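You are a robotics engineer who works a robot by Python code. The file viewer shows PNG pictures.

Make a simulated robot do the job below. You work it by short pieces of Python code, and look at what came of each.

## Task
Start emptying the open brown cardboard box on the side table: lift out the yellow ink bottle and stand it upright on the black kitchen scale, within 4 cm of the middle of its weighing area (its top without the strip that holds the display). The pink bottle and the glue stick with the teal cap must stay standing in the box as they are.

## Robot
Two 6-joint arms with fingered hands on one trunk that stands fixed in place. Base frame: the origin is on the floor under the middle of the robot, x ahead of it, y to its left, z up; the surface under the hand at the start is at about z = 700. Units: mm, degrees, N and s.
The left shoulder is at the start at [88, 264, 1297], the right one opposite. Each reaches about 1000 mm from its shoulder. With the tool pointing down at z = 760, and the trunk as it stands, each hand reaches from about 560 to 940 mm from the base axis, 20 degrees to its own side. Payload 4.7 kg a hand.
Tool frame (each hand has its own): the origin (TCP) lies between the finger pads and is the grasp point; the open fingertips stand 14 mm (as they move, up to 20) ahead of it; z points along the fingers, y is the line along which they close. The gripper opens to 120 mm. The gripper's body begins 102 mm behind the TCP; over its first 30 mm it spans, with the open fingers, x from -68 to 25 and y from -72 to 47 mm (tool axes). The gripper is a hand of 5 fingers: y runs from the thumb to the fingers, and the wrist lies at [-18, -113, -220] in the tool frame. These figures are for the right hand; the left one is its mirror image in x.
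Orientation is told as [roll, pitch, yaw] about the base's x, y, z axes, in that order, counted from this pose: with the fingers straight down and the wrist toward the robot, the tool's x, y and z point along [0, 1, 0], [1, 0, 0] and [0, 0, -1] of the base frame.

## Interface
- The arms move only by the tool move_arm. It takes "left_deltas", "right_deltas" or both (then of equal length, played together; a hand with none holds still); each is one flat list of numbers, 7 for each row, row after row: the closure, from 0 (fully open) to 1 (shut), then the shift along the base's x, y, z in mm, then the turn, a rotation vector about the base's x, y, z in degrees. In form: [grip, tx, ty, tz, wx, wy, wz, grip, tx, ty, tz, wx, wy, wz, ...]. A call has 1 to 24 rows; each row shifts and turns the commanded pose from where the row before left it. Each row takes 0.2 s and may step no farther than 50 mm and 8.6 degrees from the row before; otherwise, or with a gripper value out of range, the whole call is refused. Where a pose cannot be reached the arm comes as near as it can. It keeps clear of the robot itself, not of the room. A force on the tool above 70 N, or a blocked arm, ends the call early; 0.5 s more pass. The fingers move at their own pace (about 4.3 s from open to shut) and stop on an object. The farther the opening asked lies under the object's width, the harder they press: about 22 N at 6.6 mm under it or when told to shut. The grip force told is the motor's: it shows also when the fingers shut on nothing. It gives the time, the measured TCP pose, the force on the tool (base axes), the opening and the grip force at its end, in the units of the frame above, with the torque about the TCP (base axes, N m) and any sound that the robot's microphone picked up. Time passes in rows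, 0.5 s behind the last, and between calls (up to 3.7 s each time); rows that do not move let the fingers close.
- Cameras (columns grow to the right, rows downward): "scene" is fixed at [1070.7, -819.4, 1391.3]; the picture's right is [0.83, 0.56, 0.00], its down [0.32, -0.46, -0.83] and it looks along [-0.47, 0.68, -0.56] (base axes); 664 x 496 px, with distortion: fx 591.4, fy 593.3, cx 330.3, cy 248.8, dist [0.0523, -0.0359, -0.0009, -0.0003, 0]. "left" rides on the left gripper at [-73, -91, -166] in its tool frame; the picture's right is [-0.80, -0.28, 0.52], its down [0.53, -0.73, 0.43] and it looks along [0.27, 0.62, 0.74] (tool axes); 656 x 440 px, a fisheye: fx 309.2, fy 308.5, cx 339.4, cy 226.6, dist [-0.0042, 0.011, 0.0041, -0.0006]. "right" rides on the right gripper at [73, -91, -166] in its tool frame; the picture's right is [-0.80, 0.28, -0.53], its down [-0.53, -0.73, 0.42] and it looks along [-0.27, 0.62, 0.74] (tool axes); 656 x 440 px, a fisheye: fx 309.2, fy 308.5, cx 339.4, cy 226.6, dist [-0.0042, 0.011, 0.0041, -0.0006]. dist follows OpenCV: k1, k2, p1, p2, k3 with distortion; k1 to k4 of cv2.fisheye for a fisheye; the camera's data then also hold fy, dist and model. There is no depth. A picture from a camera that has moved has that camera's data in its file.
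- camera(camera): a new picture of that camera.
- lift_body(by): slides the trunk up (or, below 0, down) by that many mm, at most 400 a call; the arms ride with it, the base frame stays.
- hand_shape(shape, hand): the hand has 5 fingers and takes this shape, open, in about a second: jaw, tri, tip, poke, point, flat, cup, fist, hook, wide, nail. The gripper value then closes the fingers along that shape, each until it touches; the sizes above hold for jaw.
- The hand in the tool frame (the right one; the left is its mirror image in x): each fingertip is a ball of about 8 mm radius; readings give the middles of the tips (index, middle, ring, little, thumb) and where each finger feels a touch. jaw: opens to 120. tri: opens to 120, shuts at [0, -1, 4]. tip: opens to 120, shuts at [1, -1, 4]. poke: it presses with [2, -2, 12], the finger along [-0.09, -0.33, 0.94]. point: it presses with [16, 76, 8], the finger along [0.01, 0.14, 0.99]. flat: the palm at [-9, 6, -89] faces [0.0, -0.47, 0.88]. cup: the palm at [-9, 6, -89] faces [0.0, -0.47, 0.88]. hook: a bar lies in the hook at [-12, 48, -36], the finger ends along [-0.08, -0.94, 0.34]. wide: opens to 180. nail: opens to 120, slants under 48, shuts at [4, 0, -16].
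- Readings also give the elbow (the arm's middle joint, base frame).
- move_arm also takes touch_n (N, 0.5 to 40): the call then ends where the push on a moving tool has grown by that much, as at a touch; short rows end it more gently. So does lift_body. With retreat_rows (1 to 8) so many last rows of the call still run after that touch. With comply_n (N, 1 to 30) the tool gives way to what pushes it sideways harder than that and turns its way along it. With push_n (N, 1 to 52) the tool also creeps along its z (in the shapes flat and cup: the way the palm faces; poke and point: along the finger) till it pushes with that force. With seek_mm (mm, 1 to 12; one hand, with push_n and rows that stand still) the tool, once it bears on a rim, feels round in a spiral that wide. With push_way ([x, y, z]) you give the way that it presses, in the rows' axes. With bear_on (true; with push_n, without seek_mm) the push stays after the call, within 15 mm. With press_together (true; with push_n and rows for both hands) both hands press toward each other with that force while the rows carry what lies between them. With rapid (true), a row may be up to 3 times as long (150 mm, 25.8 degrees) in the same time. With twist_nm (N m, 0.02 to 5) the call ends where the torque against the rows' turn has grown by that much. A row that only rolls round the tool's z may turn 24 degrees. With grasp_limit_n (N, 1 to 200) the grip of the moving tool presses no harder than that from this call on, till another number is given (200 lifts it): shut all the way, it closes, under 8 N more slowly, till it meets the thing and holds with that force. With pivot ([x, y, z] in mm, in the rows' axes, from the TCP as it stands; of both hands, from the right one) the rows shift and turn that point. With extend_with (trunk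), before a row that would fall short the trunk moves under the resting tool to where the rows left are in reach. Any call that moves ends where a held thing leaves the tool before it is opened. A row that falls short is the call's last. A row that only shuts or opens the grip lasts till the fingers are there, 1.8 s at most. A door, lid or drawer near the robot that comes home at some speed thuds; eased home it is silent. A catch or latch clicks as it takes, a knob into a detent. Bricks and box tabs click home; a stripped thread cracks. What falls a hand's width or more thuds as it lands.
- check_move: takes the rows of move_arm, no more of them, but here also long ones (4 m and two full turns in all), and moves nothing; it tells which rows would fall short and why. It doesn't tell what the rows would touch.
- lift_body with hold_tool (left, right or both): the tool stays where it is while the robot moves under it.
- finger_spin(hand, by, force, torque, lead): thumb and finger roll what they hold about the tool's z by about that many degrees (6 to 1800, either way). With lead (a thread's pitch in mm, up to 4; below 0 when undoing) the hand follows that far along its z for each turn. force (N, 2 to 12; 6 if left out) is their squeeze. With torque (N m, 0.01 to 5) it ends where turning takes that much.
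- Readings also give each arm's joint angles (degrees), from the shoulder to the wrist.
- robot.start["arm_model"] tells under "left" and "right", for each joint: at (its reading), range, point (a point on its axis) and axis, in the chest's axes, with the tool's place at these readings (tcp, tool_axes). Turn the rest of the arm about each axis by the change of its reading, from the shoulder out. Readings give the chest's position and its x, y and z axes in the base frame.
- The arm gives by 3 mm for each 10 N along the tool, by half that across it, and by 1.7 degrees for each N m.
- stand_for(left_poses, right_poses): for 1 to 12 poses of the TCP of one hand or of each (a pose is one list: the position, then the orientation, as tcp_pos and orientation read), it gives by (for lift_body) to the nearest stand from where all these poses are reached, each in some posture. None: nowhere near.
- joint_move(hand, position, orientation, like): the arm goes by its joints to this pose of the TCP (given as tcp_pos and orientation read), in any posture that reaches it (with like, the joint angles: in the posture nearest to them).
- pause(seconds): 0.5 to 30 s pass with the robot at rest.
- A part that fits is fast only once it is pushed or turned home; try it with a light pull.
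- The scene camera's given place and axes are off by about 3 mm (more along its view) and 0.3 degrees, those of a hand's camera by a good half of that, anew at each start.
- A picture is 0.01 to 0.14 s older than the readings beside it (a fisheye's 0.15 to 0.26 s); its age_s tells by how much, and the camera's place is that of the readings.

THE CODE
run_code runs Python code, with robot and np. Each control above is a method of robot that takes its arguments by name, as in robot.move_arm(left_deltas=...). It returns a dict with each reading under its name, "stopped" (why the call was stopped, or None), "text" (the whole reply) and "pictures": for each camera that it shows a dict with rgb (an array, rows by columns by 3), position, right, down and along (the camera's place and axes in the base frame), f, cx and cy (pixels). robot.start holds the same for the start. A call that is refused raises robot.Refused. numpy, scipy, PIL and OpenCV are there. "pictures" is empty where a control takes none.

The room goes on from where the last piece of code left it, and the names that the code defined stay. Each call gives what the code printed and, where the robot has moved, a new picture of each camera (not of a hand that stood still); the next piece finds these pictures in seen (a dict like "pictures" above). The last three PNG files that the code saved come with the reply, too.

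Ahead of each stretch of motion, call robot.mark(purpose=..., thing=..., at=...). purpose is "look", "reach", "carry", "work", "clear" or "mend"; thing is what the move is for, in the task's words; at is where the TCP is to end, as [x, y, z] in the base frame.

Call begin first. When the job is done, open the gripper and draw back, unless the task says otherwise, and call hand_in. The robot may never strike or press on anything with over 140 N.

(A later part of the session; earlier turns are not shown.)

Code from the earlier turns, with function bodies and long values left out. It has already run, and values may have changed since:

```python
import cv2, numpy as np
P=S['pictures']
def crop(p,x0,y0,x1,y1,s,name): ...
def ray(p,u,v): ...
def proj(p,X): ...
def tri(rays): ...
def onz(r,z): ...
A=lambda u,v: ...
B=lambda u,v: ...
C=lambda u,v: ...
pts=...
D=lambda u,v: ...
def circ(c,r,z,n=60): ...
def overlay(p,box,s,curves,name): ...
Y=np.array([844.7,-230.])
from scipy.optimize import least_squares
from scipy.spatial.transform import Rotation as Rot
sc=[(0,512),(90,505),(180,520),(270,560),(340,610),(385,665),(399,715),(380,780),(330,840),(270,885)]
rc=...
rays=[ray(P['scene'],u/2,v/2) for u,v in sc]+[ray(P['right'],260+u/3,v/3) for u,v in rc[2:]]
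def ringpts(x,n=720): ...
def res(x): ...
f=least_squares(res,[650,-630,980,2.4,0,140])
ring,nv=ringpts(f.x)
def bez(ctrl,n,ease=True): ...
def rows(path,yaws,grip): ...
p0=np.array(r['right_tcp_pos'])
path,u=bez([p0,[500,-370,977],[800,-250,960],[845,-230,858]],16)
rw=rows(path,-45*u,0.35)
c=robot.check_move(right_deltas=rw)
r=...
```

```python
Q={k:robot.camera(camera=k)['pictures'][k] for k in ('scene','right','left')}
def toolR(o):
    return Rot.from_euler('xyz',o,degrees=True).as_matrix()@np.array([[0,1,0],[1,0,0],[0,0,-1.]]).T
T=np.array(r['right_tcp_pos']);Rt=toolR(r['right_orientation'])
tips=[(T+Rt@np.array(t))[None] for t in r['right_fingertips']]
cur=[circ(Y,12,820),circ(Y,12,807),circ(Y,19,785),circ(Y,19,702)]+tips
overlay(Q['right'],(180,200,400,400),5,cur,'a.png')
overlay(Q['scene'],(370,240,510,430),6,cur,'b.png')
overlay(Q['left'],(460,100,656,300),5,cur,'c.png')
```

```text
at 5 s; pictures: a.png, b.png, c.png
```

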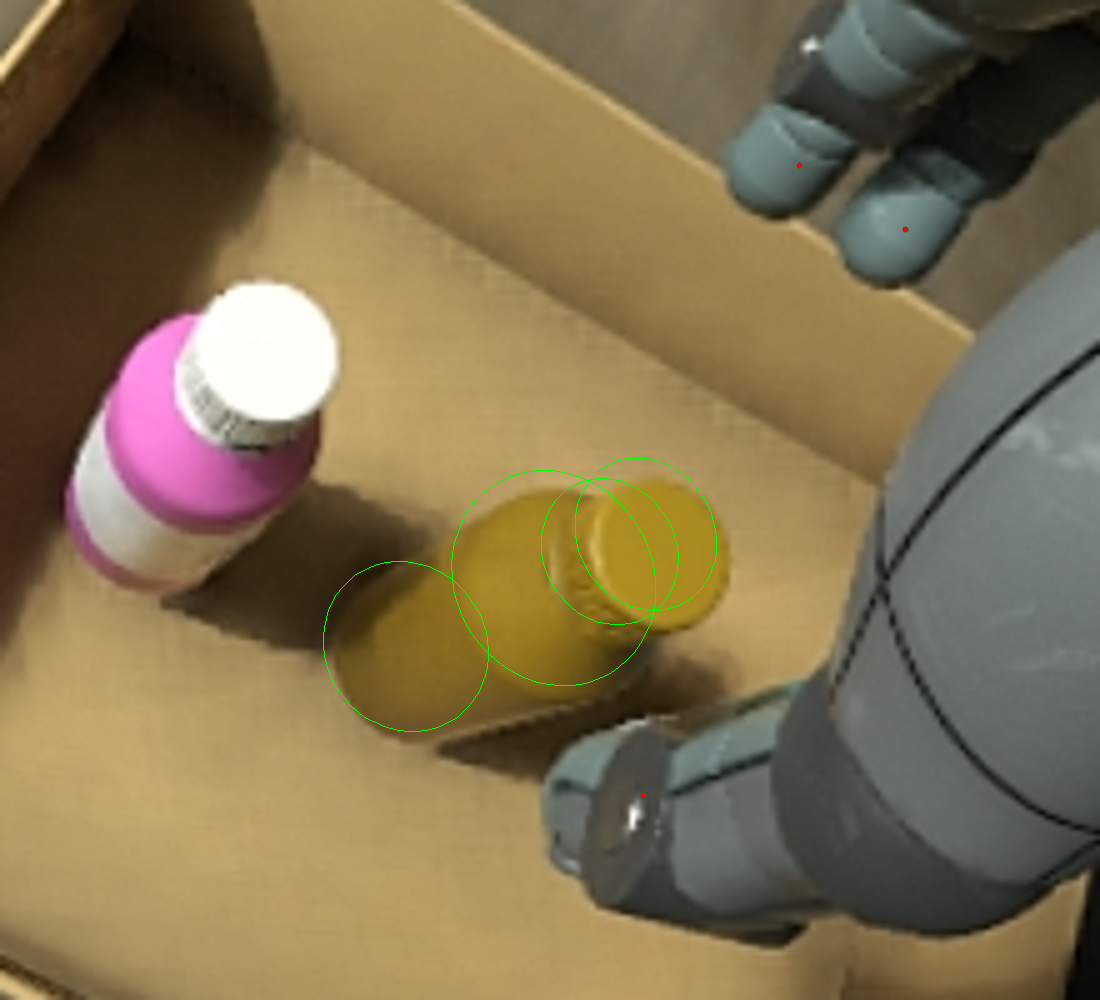

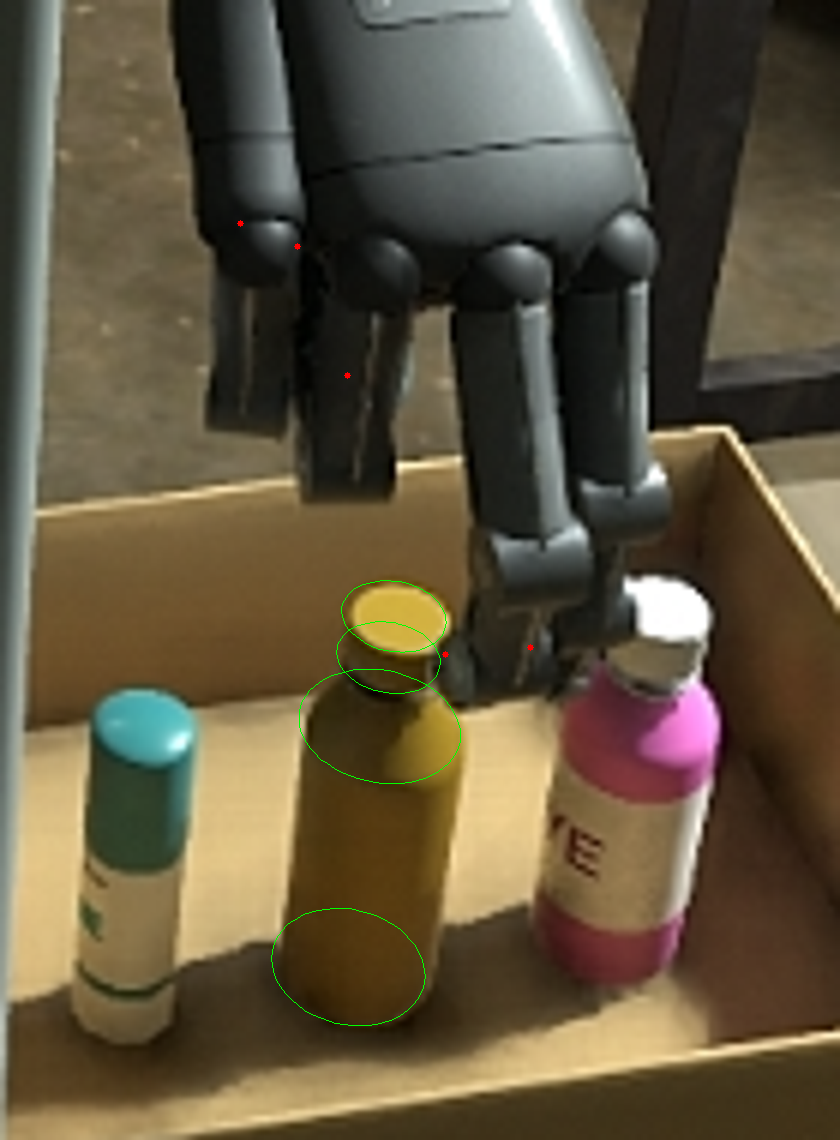

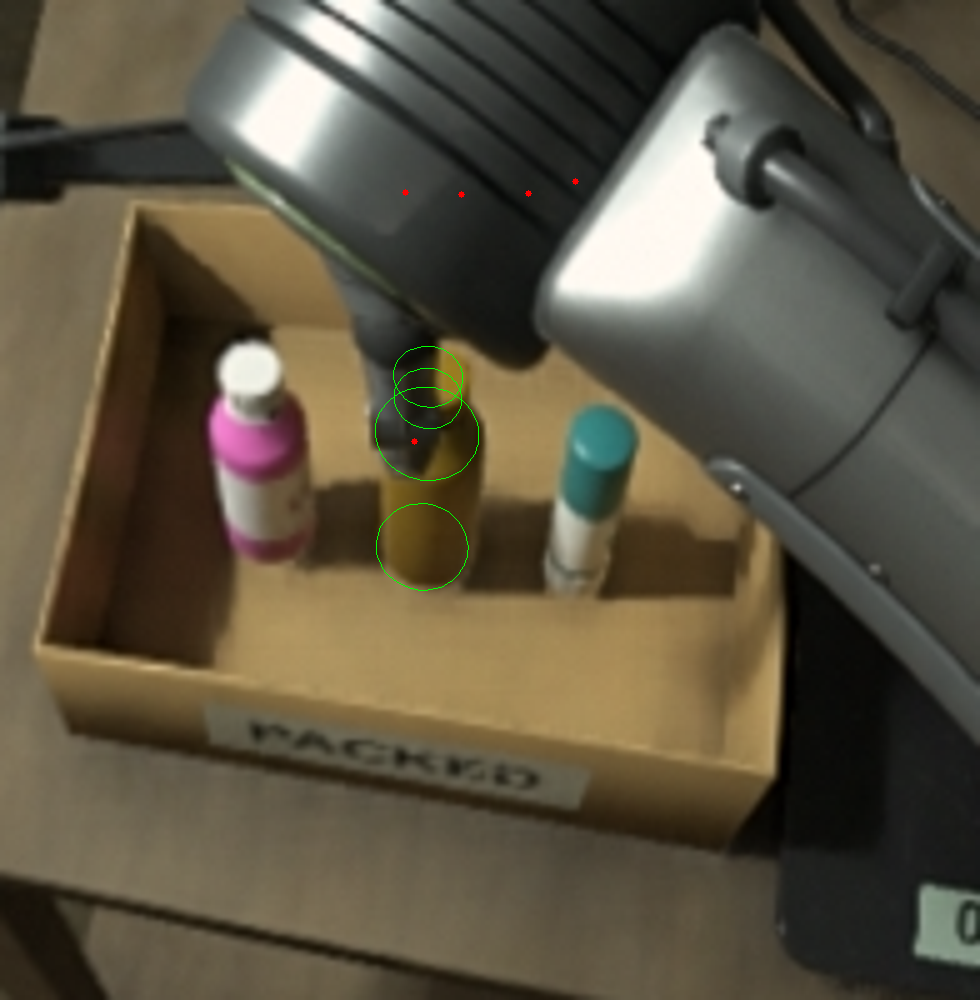

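```python
E=lambda u,v:ray(Q['right'],180+u/5-.5,200+v/5-.5)
F=lambda u,v:ray(Q['scene'],370+u/6-.5,240+v/6-.5)
for name,rs in {'all':pts['ycap']+[E(660,555)]*2,'scene+close':[A(584,264),E(660,555)],'right2':[C(485,158),E(660,555)],'left+close':[B(486,277),E(660,555)]}.items():
    X,e=tri(rs);print(name,X,np.array(e),Rt.T@(X-T))
X,e=tri(pts['pcap']+[E(268,352)]*2);print('pink',X,np.array(e),Rt.T@(X-T))
print('glue',Rt.T@(np.array([802,-272,800])-T))
for z in (816,818,820,822):print(z,onz(E(660,555),z))
print('base',onz(E(414,657),701))
for nm,uv in dict(ring=(348,500),little=(248,433),ringk=(378,275),littlek=(265,250)).items():
    o,d=F(*uv);o=Rt.T@(o-T);d=Rt.T@d
    print(nm,[o+d*(y-o[1])/d[1] for y in (10,20,30,40)])
# fingertip rays in tool frame from the hand camera
for uv,t in (((775,165),r['right_fingertips'][0]),((888,236),r['right_fingertips'][1])):
    o,d=E(*uv);o=Rt.T@(o-T);d=Rt.T@d;t=np.array(t);print(t,o+d*((t-o)@d))
```

```text
all [ 842.8 -230.2  820.8] [3.6 2.3 1.4 1.9 1.9] [-2.1 -2.1 38. ]
scene+close [ 843.5 -229.8  820. ] [2.7 2.7] [-1.4 -1.9 38.8]
right2 [ 840.8 -229.9  821.2] [0.2 0.2] [-3.3 -3.8 37.6]
left+close [ 841.  -228.2  826.9] [1.3 1.3] [-2.  -4.8 31.9]
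pink [ 889.5 -184.2  813. ] [2.8 2.7 1.4 2.  2. ] [63.4 -1.6 45.9]
glue [-60.6  -1.4  58.7]
816 [ 841.1 -233.   816. ]
818 [ 841.1 -231.8  818. ]
820 [ 841.  -230.7  820. ]
822 [ 840.9 -229.5  822. ]
base [ 842.  -230.9  701. ]
ring [array([-19.9,  10. ,  -9. ]), array([-24.1,  20. , -18.3]), array([-28.2,  30. , -27.6]), array([-32.4,  40. , -36.8])]
little [array([-44.7,  10. , -32.2]), array([-48.4,  20. , -41. ]), array([-52.2,  30. , -49.9]), array([-55.9,  40. , -58.7])]
ringk [array([-19.1,  10. , -71.7]), array([-23.3,  20. , -79.8]), array([-27.5,  30. , -88. ]), array([-31.7,  40. , -96.1])]
littlek [array([-44.8,  10. , -81.9]), array([-48.6,  20. , -89.9]), array([-52.3,  30. , -97.9]), array([ -56. ,   40. , -105.8])]
[ 9.8 48.1  4.8] [12.8 47.1  6.7]
[-9.5 47.9  3.6] [-7.9 46.5  5.5]
at 5 s; pictures: none, as the robot has not moved
```

```python
cmd=np.array([845,-230,858.])
G=np.array([841.5,-230.5,776.5])
path,u=bez([cmd,[G[0],G[1],840],[G[0],G[1],810],G],6)
rw=rows(path,0*u,[.4,.45,.48,.48,.48,.48])
robot.mark(purpose="reach",thing="yellow ink bottle",at=G.tolist())
r=robot.move_arm(right_deltas=rw);print(r['text'])
cmd=G.copy()
if r['stopped'] is None and np.linalg.norm(r['right_wrist_force'])<3:
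    crop(r['pictures']['right'],220,160,440,400,4,'a.png')
    r=robot.move_arm(right_deltas=[1,0,0,0,0,0,0]*2,grasp_limit_n=12);print(r['text'])
    crop(r['pictures']['right'],220,160,440,400,4,'b.png')
    crop(r['pictures']['scene'],370,270,510,430,6,'c.png')
```

```text
time: 7.1
left_tcp_pos: [707.6, 42.2, 1105.6]
left_orientation: [0.2, 0.1, 0.1]
left_wrist_force: [0.7, -0.8, 0.5]
left_wrist_torque: [-0.01, -0.01, -0.03]
left_width: 119.4
left_finger_force: 0.1
left_shape: jaw
left_fingertips: [[-7.2, 68.0, 4.5], [13.2, 68.2, 5.7], [33.3, 69.4, -0.3], [50.1, 67.3, -21.9], [0.1, -68.6, 3.9]]
left_joint angles: [55.3, -10.1, 0.0, 99.7, -14.0, -115.9, 12.2]
left_elbow: [417.9, 133.5, 1058.9]
right_tcp_pos: [842.4, -230.8, 778.2]
right_orientation: [0.0, 0.0, -45.0]
right_wrist_force: [0.3, 0.2, -0.2]
right_wrist_torque: [-0.07, 0.04, 0.02]
right_width: 62.0
right_finger_force: 0.0
right_shape: tri
right_fingertips: [[10.4, 38.1, 5.0], [-10.2, 39.3, 4.4], [-29.6, -7.7, -66.2], [-42.9, -10.1, -73.6], [-0.4, -41.2, 3.9]]
right_joint angles: [50.3, 1.6, 0.0, 42.4, -25.4, -70.7, 62.7]
right_elbow: [425.5, -227.6, 1032.7]
right joints allow a turn about the tool's z of: [10.0, -90.0]
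trunk travel left (down, up): [-764.0, 176.0]
chest position: [7.0, -2.0, 1287.2]
chest axes: [[1.0, 0.0, -0.0053], [0.0, 1.0, 0.0005], [0.0053, -0.0005, 1.0]]
Traceback (most recent call last):
  File "code9", line 10, in <module>
    crop(r['pictures']['right'],220,160,440,400,4,'a.png')
         ~~~~~~~~~~~~~^^^^^^^^^
KeyError: 'right'
at 7 s; pictures: scene, right
```

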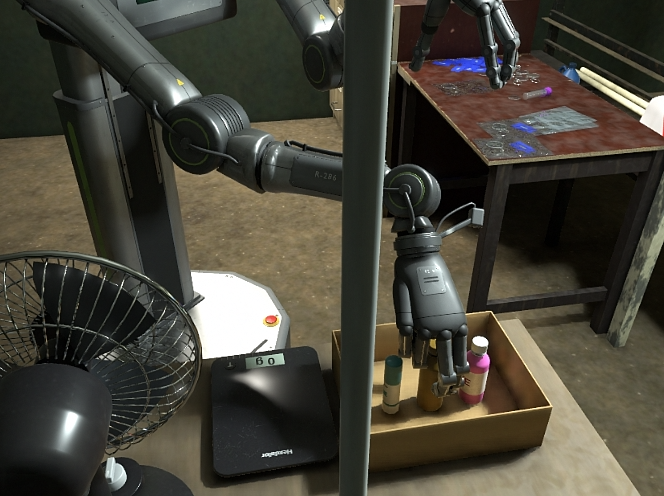

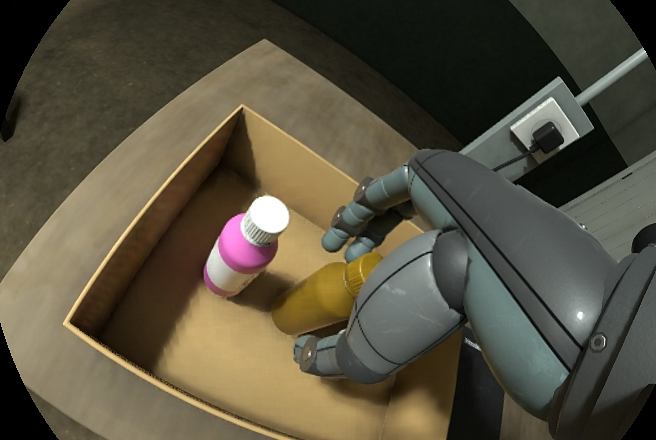

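```python
robot.mark(purpose="reach",thing="yellow ink bottle",at=G.tolist())
r=robot.move_arm(right_deltas=[1,0,0,0,0,0,0],grasp_limit_n=12);print(r['text'])
def pics(ks=('scene','right','left')): return {k:robot.camera(camera=k)['pictures'][k] for k in ks}
Q=pics()
crop(Q['right'],220,160,440,400,4,'a.png')
crop(Q['scene'],370,270,510,430,6,'b.png')
crop(Q['left'],460,100,656,300,5,'c.png')
```

```text
time: 9.4
left_tcp_pos: [707.7, 42.3, 1105.6]
left_orientation: [0.2, 0.1, 0.1]
left_wrist_force: [0.5, -0.4, -0.2]
left_mean force: [-0.06, 0.13, 0.11]
left_wrist_torque: [-0.04, 0.02, -0.01]
left_width: 119.4
left_finger_force: 0.0
left_shape: jaw
left_fingertips: [[-7.2, 68.0, 4.5], [13.2, 68.2, 5.7], [33.3, 69.4, -0.3], [50.1, 67.3, -21.9], [0.1, -68.6, 3.9]]
left_joint angles: [55.3, -10.1, 0.0, 99.7, -14.0, -115.9, 12.2]
left_elbow: [417.9, 133.5, 1058.9]
right_tcp_pos: [842.3, -230.8, 778.0]
right_orientation: [0.1, 0.0, -45.0]
right_wrist_force: [0.4, -0.3, 0.1]
right_mean force: [-0.01, -0.04, 0.16]
right_wrist_torque: [0.0, 0.01, -0.01]
right_width: 28.9
right_finger_force: 7.8
right_shape: tri
right_fingertips: [[9.6, 21.6, 5.3], [-9.6, 21.7, 5.1], [-28.8, -8.1, -74.4], [-43.1, -7.6, -80.9], [-0.4, -26.3, 4.1]]
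right_touch: [[6.0, 14.8, 4.9], [-9.1, 16.2, 5.2], -, -, [-2.2, -19.9, 3.5]]
right_joint angles: [50.3, 1.6, 0.0, 42.4, -25.4, -70.7, 62.7]
right_elbow: [425.5, -227.6, 1032.7]
right joints allow a turn about the tool's z of: [10.0, -90.0]
trunk travel left (down, up): [-764.0, 176.0]
chest position: [7.1, -2.0, 1287.2]
chest axes: [[1.0, 0.0, -0.0053], [0.0, 1.0, 0.0006], [0.0053, -0.0006, 1.0]]
at 9 s; pictures: scene, right, a.png, b.png, c.png
```

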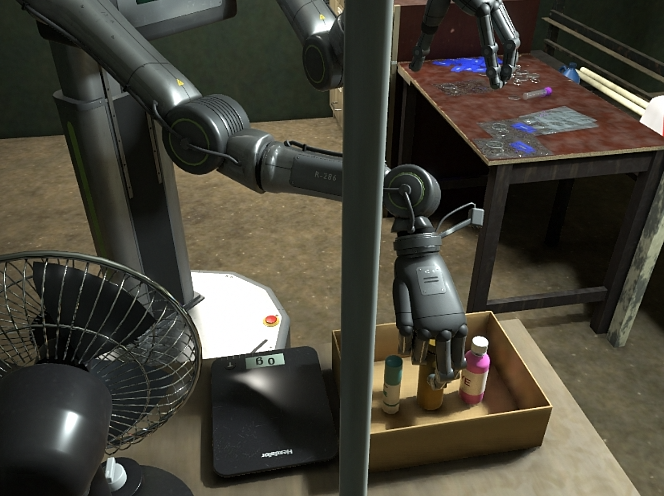

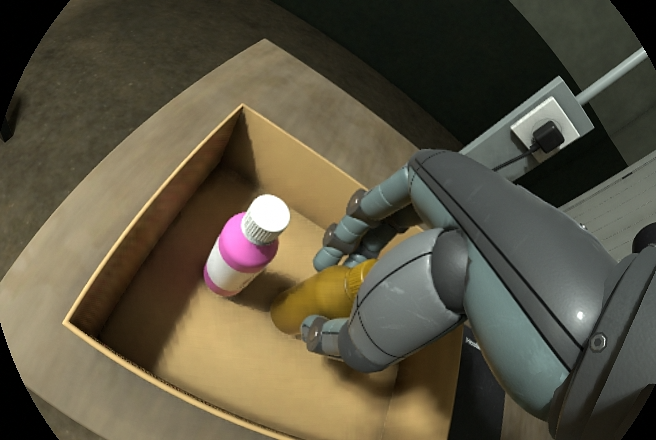

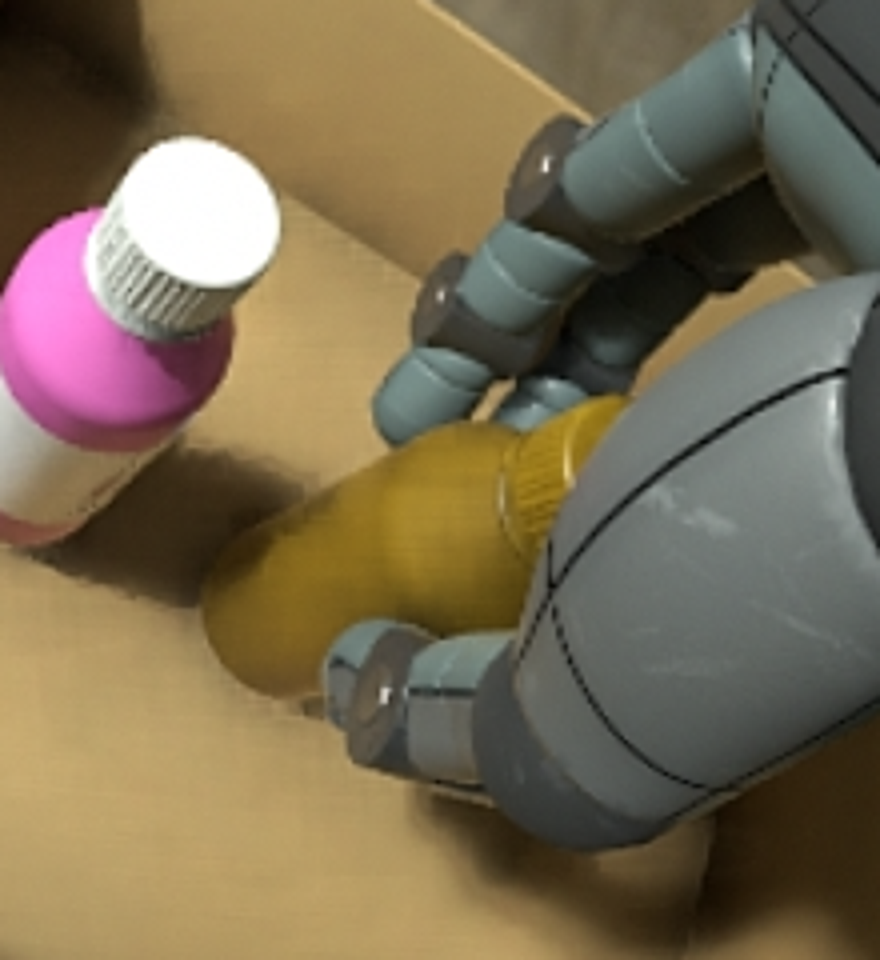

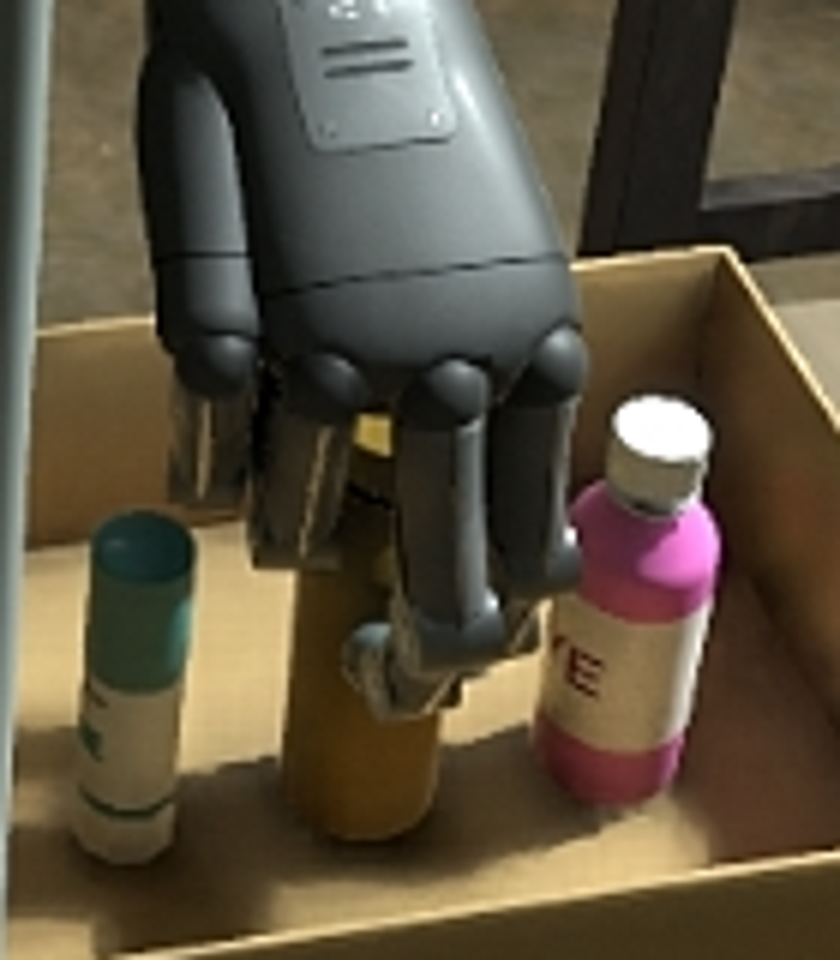

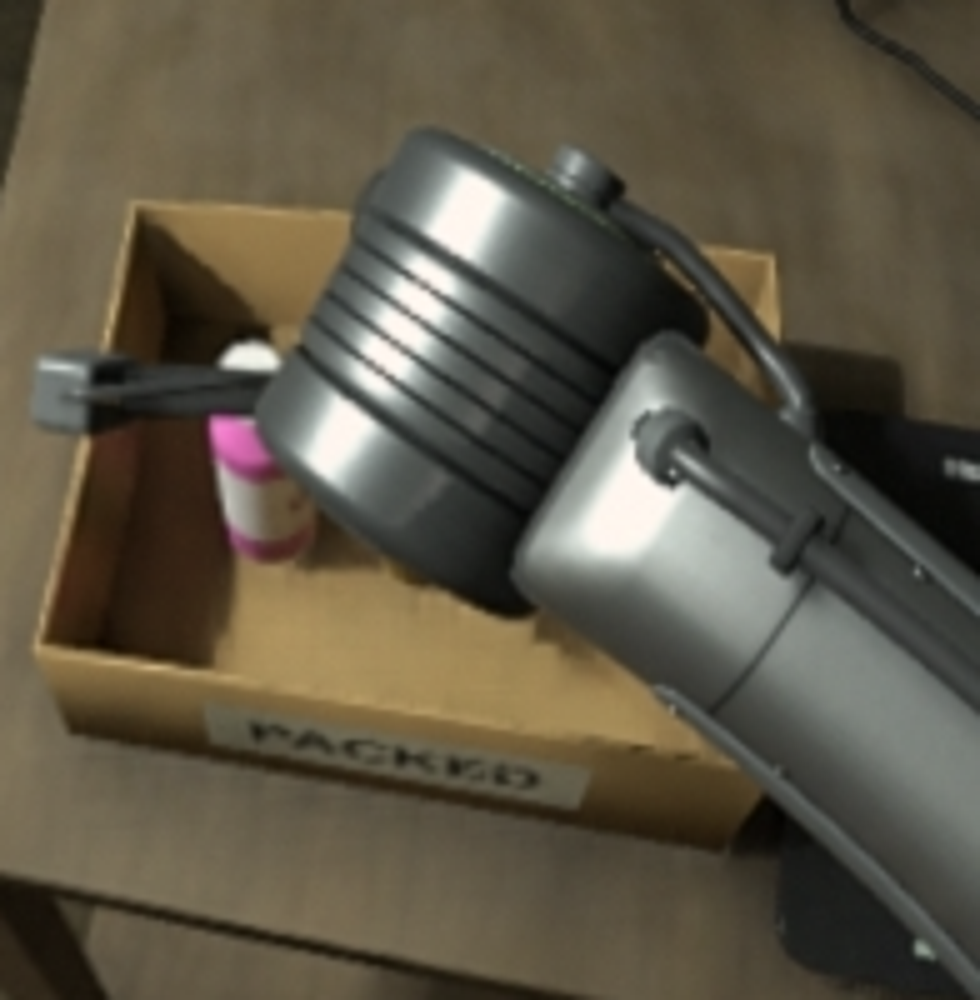

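```python
L=G+[0,0,128]
path,u=bez([G,L],7)
robot.mark(purpose="carry",thing="yellow ink bottle",at=L.tolist())
r=robot.move_arm(right_deltas=rows(path,0*u,1));print(r['text'])
cmd=L.copy()
Q0=Q;Q=pics()
crop(Q['right'],220,160,440,400,4,'a.png')
T=np.array(r['right_tcp_pos'])
Yb=np.array([845.5,-229.5]);dz=T[2]-778
overlay(Q['scene'],(370,230,510,430),5,[circ(Yb,19,702+dz),circ(Yb,19,785+dz)],'b.png')
```

```text
time: 11.4
left_tcp_pos: [707.7, 42.3, 1105.6]
left_orientation: [0.2, 0.1, 0.1]
left_wrist_force: [0.4, 0.0, -0.1]
left_wrist_torque: [0.02, -0.01, -0.02]
left_width: 119.4
left_finger_force: 0.1
left_shape: jaw
left_fingertips: [[-7.2, 68.0, 4.5], [13.2, 68.2, 5.7], [33.3, 69.4, -0.3], [50.1, 67.3, -21.9], [0.1, -68.6, 3.9]]
left_joint angles: [55.3, -10.1, 0.0, 99.7, -14.0, -115.9, 12.2]
left_elbow: [417.9, 133.5, 1058.9]
right_tcp_pos: [840.7, -228.7, 907.2]
right_orientation: [0.1, 0.0, -45.0]
right_wrist_force: [-0.1, 0.8, -0.2]
right_wrist_torque: [-0.04, -0.01, 0.02]
right_width: 27.9
right_finger_force: 11.8
right_shape: tri
right_fingertips: [[10.2, 18.9, 4.2], [-11.1, 22.5, 4.8], [-30.4, -4.2, -78.7], [-43.8, -5.8, -83.5], [1.6, -25.0, 3.6]]
right_touch: [[5.4, 15.0, 4.1], [-8.5, 17.2, 5.6], -, -, [-1.4, -18.7, 4.1]]
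right_joint angles: [51.9, 3.3, 0.0, 61.4, -22.3, -89.3, 53.6]
right_elbow: [435.0, -233.5, 1044.5]
right joints allow a turn about the tool's z of: [40.0, -110.0]
trunk travel left (down, up): [-764.0, 176.0]
chest position: [7.1, -2.0, 1287.2]
chest axes: [[1.0, 0.0, -0.0054], [0.0, 1.0, 0.0005], [0.0054, -0.0005, 1.0]]
at 11 s; pictures: scene, right, a.png, b.png
```

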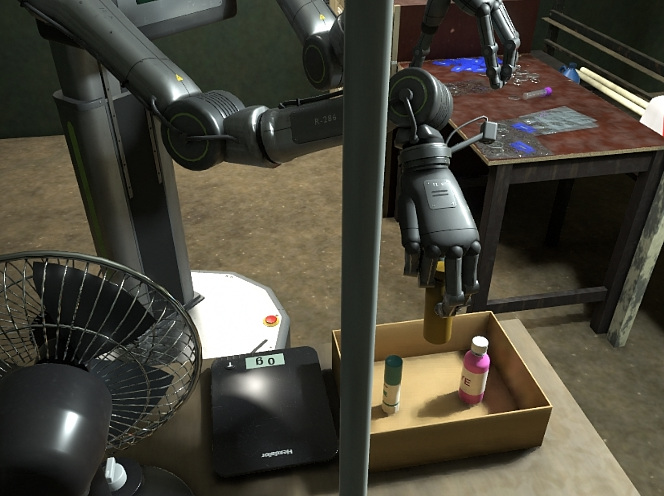

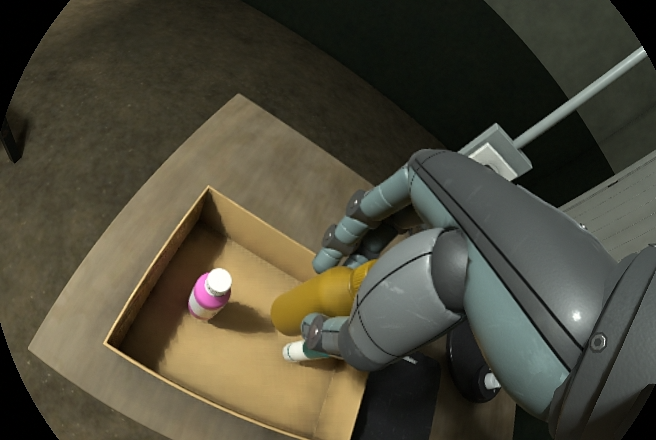

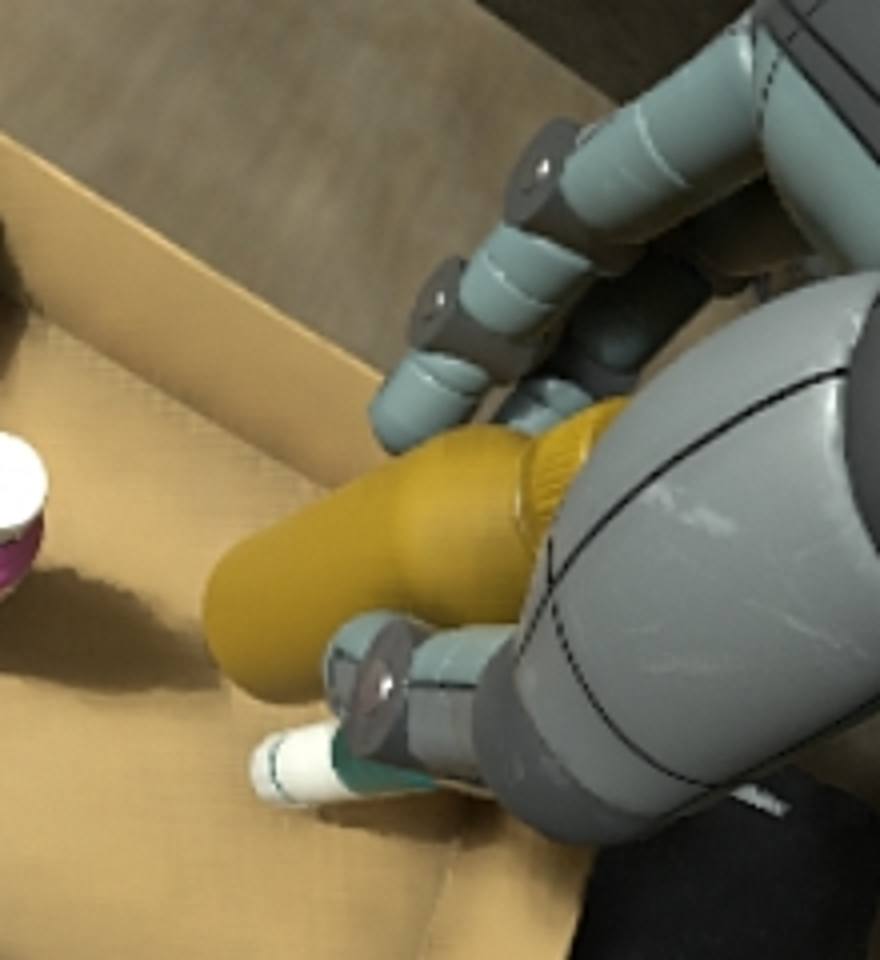

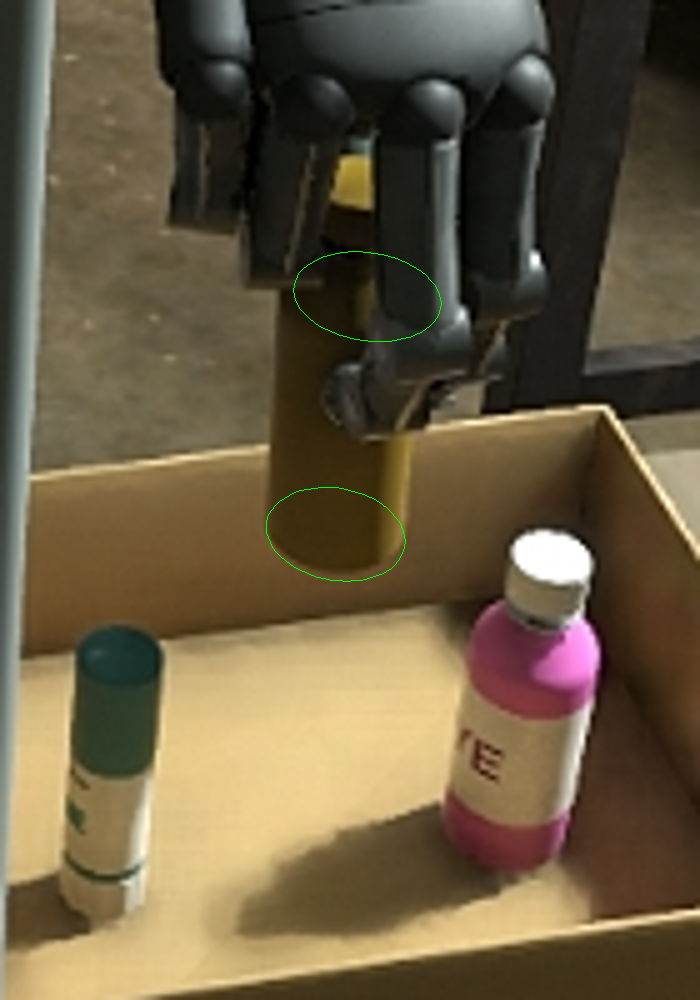

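```python
Rt=toolR(r['right_orientation'])
H=lambda u,v:ray(Q['right'],220+u/4-.5,160+v/4-.5)
Sn=lambda u,v:ray(Q['scene'],370+u/5-.5,230+v/5-.5)
def pl(a,b):
    n=np.cross(a[1],b[1]);return n/np.linalg.norm(n)
# edges by colour gradient
def edge(p,a,b,n=14,w=2.5):
    from scipy.ndimage import map_coordinates
    im=np.asarray(p['rgb']).astype(float);a=np.array(a,float);b=np.array(b,float)
    t=(b-a)/np.linalg.norm(b-a);nn=np.array([-t[1],t[0]]);s=np.linspace(-w,w,41);out=[]
    for k in np.linspace(0,1,n):
        q=a+k*(b-a)+np.outer(s,nn)
        v=map_coordinates(im[...,2],[q[:,1],q[:,0]],order=3);g=np.gradient(v)**2
        out.append((q*g[:,None]).sum(0)/g.sum())
    d=np.array([ray(p,*q)[1] for q in out]);return np.linalg.svd(d)[2][-1]
h=lambda u,v:(220+u/4-.5,160+v/4-.5);s_=lambda u,v:(370+u/5-.5,230+v/5-.5)
N=[edge(Q['right'],h(250,535),h(385,467)),edge(Q['scene'],s_(277,305),s_(268,515))]
ax=np.cross(*N);ax*=np.sign(ax[2])/np.linalg.norm(ax)
print('axis',ax*100,np.degrees(np.arccos(ax[2])),'tool',Rt.T@ax*100)
# same measure on the standing bottle as a reference
N0=edge(P['scene'],(400+203/10-.5,325+440/10-.5),(400+172/10-.5,325+700/10-.5));print('ref lean',np.degrees(np.arcsin(N0[2])), np.degrees(np.arcsin(N[0][2])),np.degrees(np.arcsin(N[1][2])))
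overlay(Q['right'],(220,160,440,400),4,[circ(T+Rt@[-2,-1,0]+ax*k,19,T[2]+k) for k in (-74,7)],'a.png')
```

```text
axis [-4.  -1.7 99.9] 2.492775455851577 tool [ -3.8  -1.7 -99.9]
ref lean -0.16945633226155177 2.4385614972665217 2.4905324197943077
at 11 s; pictures: a.png
```

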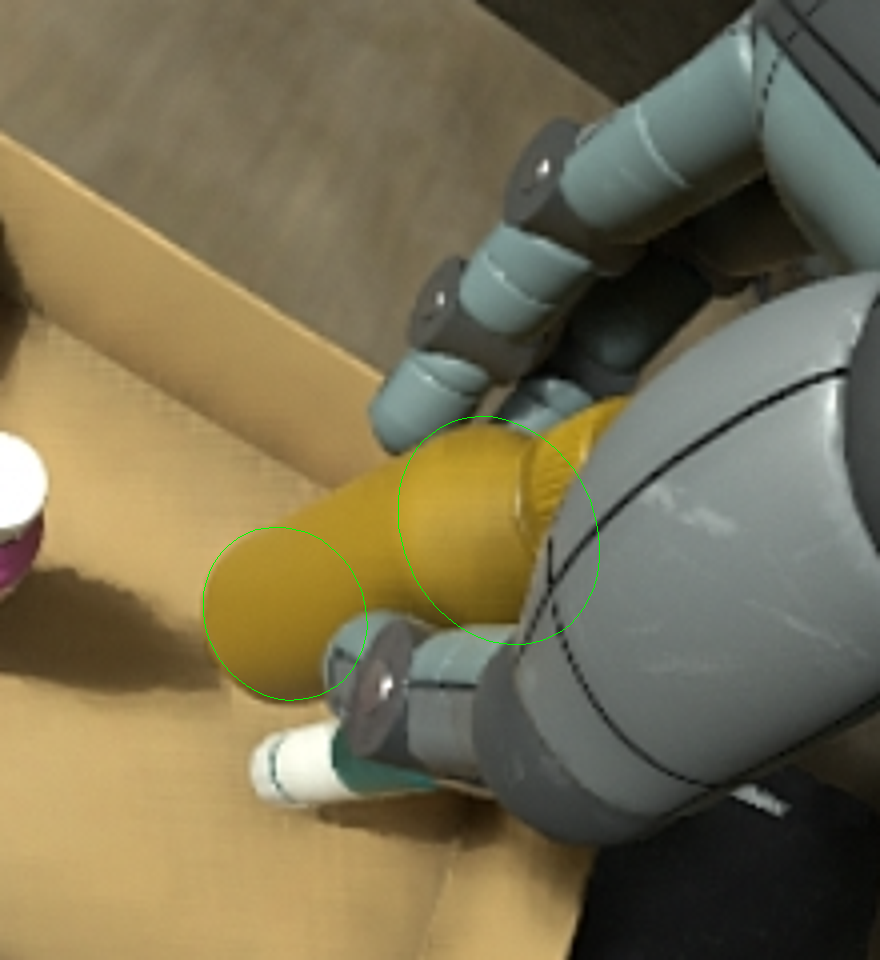

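```python
W=np.array([672,-387,802.])
path,u=bez([cmd,[730,-333,912],[672,-387,920],W],13)
Rtot=Rot.from_rotvec([0,0,np.radians(27)])*Rot.from_rotvec(np.cross(ax,[0,0,1]))
rv=Rtot.as_rotvec(degrees=True)
d=np.diff(path,axis=0);du=np.diff(u)
rw=[float(x) for i in range(len(d)) for x in (1,*d[i],*(rv*du[i]))]
corn=np.array([[x,y,z] for x in (-68,28) for y in (-79,0,70) for z in (-154,-100,-50,0)])
for p,k in zip(path,u):
    Rk=Rot.from_rotvec(rv*k,degrees=True).as_matrix()@Rt
    cc=p+corn@Rk.T
    print(p,round(np.linalg.norm(p[:2]-cmd[:2])),'base',round(p[2]-75),'fan',round(np.linalg.norm(cc[:,None]-ring[None],axis=2).min()))
c=robot.check_move(right_deltas=rw);print(c['text'])
```

```text
[ 841.5 -230.5  904.5] 0 base 830 fan 242
[ 833.2 -238.1  905.1] 11 base 830 fan 232
[ 820.7 -249.7  905.9] 28 base 831 fan 217
[ 804.6 -264.4  906.9] 50 base 832 fan 198
[ 785.9 -281.7  907.9] 76 base 833 fan 176
[ 765.2 -300.8  908.2] 104 base 833 fan 152
[ 743.3 -320.9  907. ] 133 base 832 fan 127
[ 721.4 -341.2  902.6] 163 base 828 fan 101
[ 701.  -360.1  892.3] 191 base 817 fan 79
[ 685.4 -374.5  874.1] 212 base 799 fan 64
[ 676.9 -382.4  851.5] 224 base 776 fan 57
[ 673.3 -385.8  830.3] 229 base 755 fan 57
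[ 672.2 -386.8  813.3] 230 base 738 fan 58
[ 672. -387.  802.] 231 base 727 fan 59
every row is in reach
right fingertips at the last pose, as now bent (base frame): [[692.0, -383.0, 799.0], [690.0, -404.0, 798.0], [660.0, -411.0, 883.0], [654.0, -424.0, 889.0], [648.0, -378.0, 800.0]]
at 11 s; pictures: scene
```

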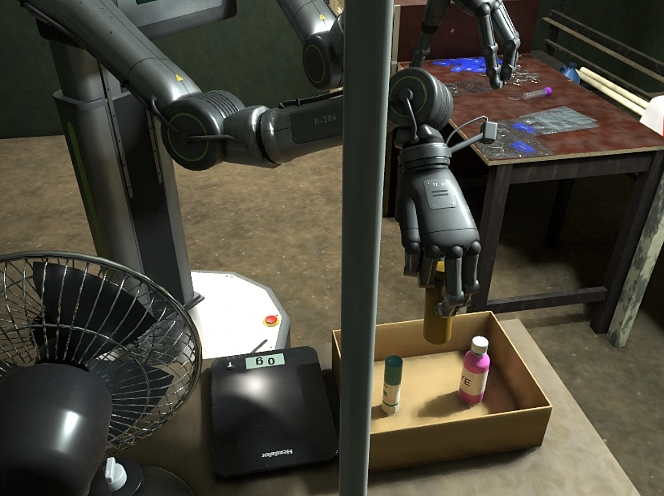

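```python
robot.mark(purpose="carry",thing="yellow ink bottle",at=W.tolist())
r=robot.move_arm(right_deltas=rw);print(r['text'])
cmd=W.copy()
Q=pics()
T=np.array(r['right_tcp_pos']);Rt=toolR(r['right_orientation'])
M=np.array([670.5,-388.7])
overlay(Q['right'],(160,160,440,440),4,[circ(M,40,714),circ(M,19,714)],'a.png')
overlay(Q['scene'],(190,300,360,490),6,[circ(M,40,714),circ(M,19,714),circ(M,19,800)],'b.png')
```

```text
time: 14.5
left_tcp_pos: [707.7, 41.8, 1105.5]
left_orientation: [0.2, 0.1, 0.1]
left_wrist_force: [-1.1, 0.0, -0.2]
left_wrist_torque: [0.01, 0.03, 0.01]
left_width: 119.4
left_finger_force: 0.0
left_shape: jaw
left_fingertips: [[-7.2, 68.0, 4.5], [13.2, 68.2, 5.7], [33.3, 69.4, -0.3], [50.1, 67.3, -21.9], [0.1, -68.6, 3.9]]
left_joint angles: [55.3, -10.0, 0.0, 99.6, -13.8, -115.7, 12.3]
left_elbow: [417.6, 132.0, 1059.3]
right_tcp_pos: [671.7, -386.9, 802.6]
right_orientation: [-2.1, 1.4, -18.2]
right_wrist_force: [-0.1, 0.0, 0.1]
right_wrist_torque: [0.02, 0.0, 0.05]
right_width: 27.9
right_finger_force: 11.5
right_shape: tri
right_fingertips: [[10.2, 18.9, 4.2], [-11.1, 22.5, 4.8], [-30.4, -4.2, -78.7], [-43.8, -5.8, -83.5], [-0.3, -24.9, 4.1]]
right_touch: [[5.6, 14.4, 4.3], [-9.9, 17.3, 5.4], -, -, [-2.3, -18.0, 3.9]]
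right_joint angles: [19.9, 19.0, 0.0, 96.1, 3.9, -82.7, 23.2]
right_elbow: [253.3, -395.1, 918.8]
right joints allow a turn about the tool's z of: [80.0, -150.0]
trunk travel left (down, up): [-764.0, 176.0]
chest position: [6.5, -2.5, 1286.3]
chest axes: [[1.0, 0.0, -0.0046], [0.0, 1.0, 0.0014], [0.0046, -0.0014, 1.0]]
at 14 s; pictures: scene, right, a.png, b.png
```

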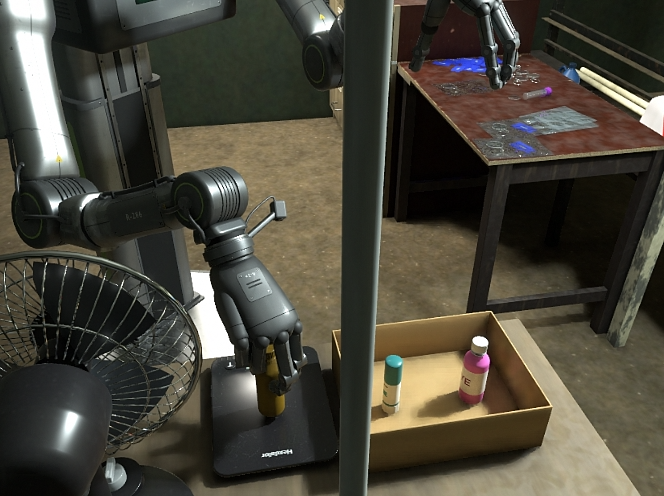

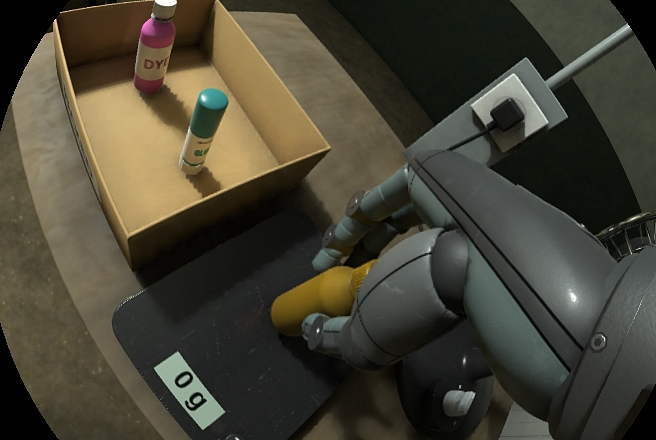

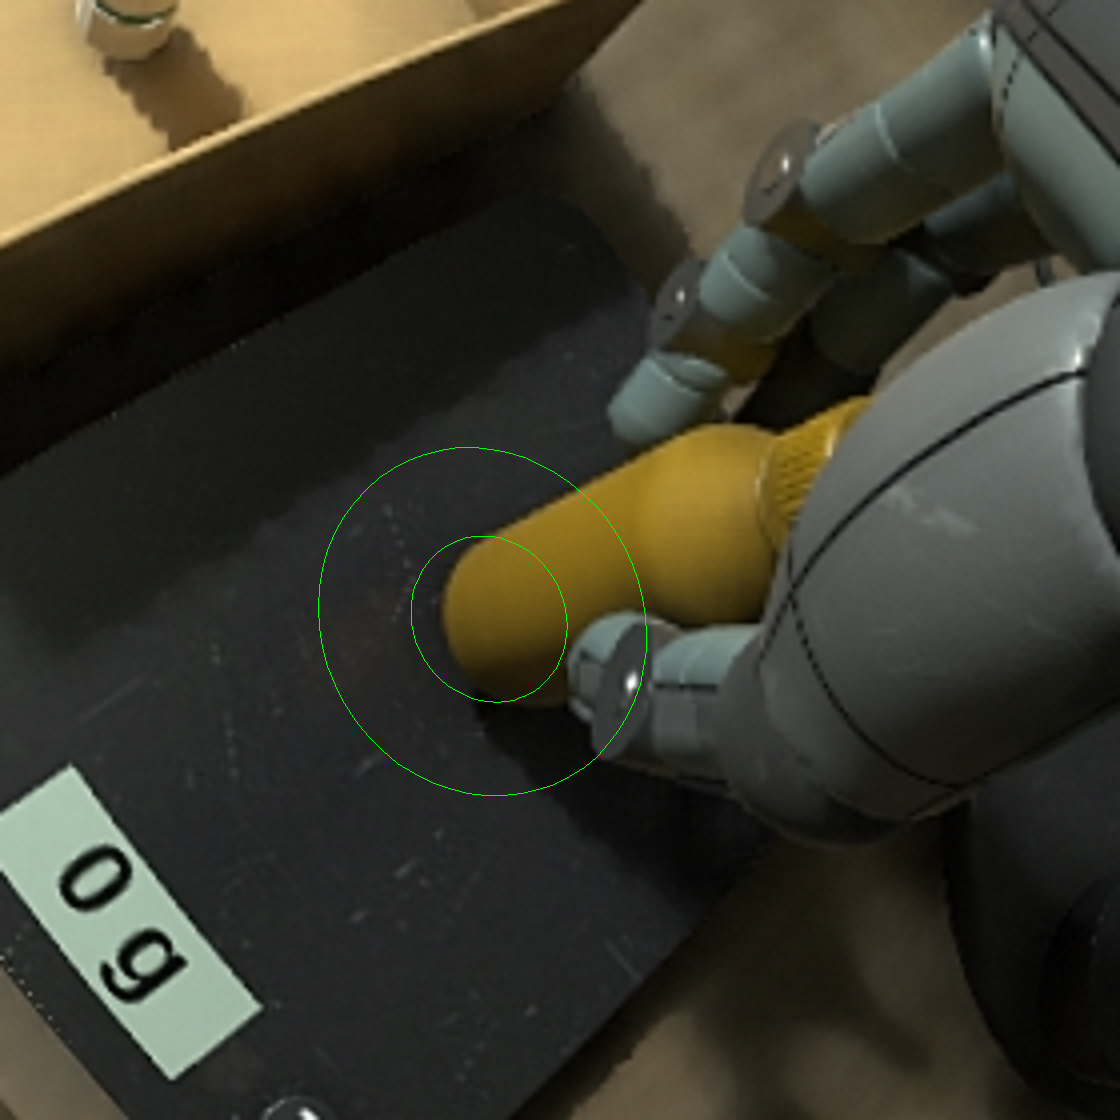

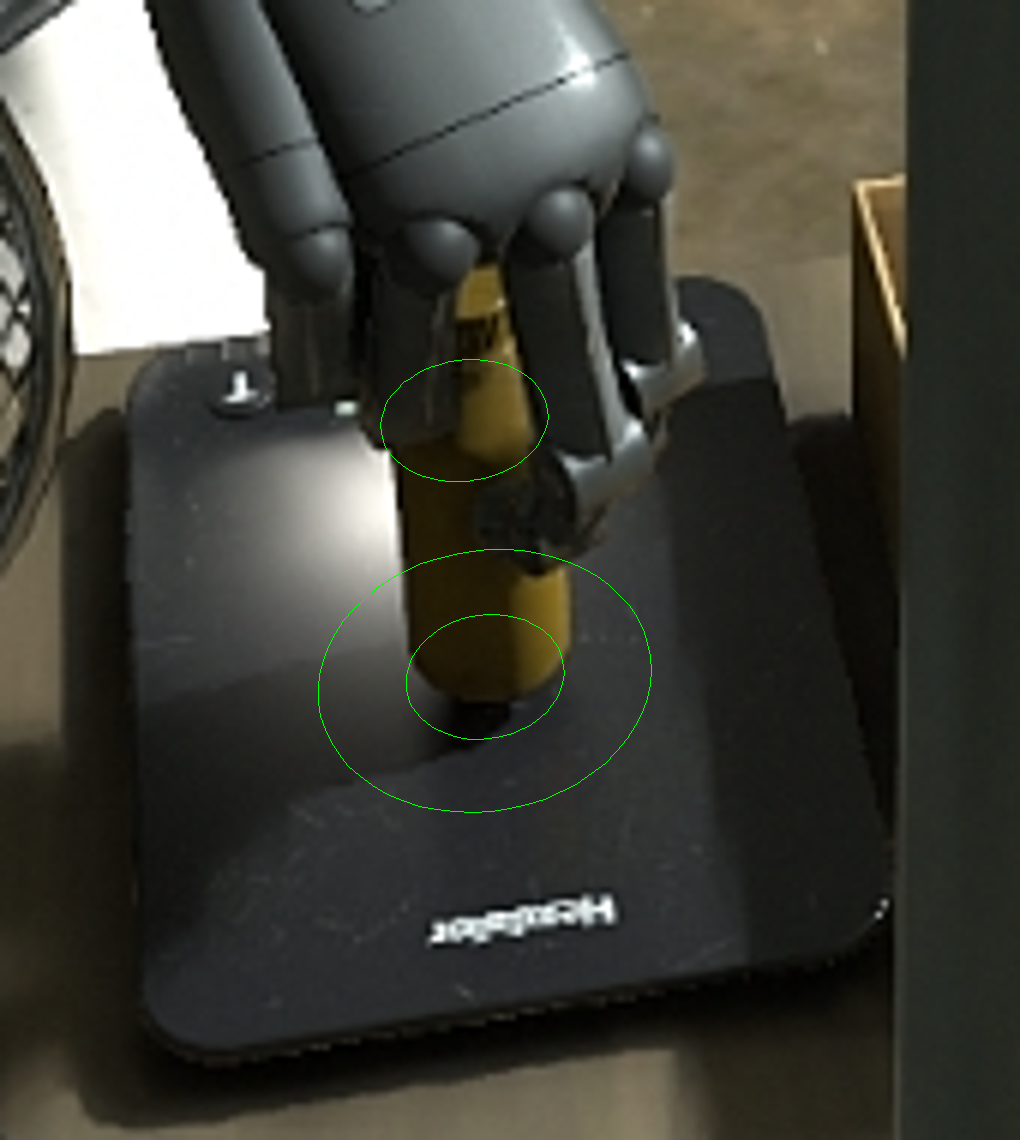

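```python
robot.mark(purpose="carry",thing="yellow ink bottle",at=[672,-387,789])
r=robot.move_arm(right_deltas=[1,0,0,-3,0,0,0]*2+[1,0,0,-1.5,0,0,0]*11,touch_n=2.5);print(r['text'])
```

```text
time: 16.8
left_tcp_pos: [707.6, 41.7, 1105.5]
left_orientation: [0.2, 0.1, 0.1]
left_wrist_force: [0.7, -0.2, 0.2]
left_wrist_torque: [-0.01, -0.01, 0.03]
left_width: 119.4
left_finger_force: 0.2
left_shape: jaw
left_fingertips: [[-7.2, 68.0, 4.5], [13.2, 68.2, 5.7], [33.3, 69.4, -0.3], [50.1, 67.3, -21.9], [0.1, -68.6, 3.9]]
left_joint angles: [55.3, -10.0, 0.0, 99.5, -13.8, -115.7, 12.3]
left_elbow: [417.6, 132.0, 1059.3]
right_tcp_pos: [670.5, -387.1, 790.3]
right_orientation: [-2.0, 1.2, -18.2]
right_wrist_force: [-0.8, -0.8, 1.8]
right_wrist_torque: [-0.02, 0.01, 0.03]
right_width: 27.9
right_finger_force: 12.2
right_shape: tri
right_fingertips: [[10.2, 18.9, 4.2], [-11.1, 22.5, 4.8], [-30.4, -4.2, -78.7], [-43.8, -5.8, -83.5], [-1.2, -25.0, 3.7]]
right_touch: [[5.6, 14.9, 4.2], [-10.0, 17.6, 4.7], -, -, [-1.9, -18.9, 3.8]]
right_joint angles: [19.5, 18.6, 0.0, 94.7, 3.5, -80.8, 23.1]
right_elbow: [251.8, -393.3, 917.2]
right joints allow a turn about the tool's z of: [90.0, -140.0]
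trunk travel left (down, up): [-764.0, 176.0]
chest position: [6.1, -2.4, 1286.3]
chest axes: [[1.0, 0.0, -0.0043], [0.0, 1.0, 0.0013], [0.0043, -0.0013, 1.0]]
stopped in row 9 (right hand): the force on the tool changed by as much as was asked; the commanded pose now lies on the row's line, as far along as the tool got
at 17 s; pictures: scene, right
```

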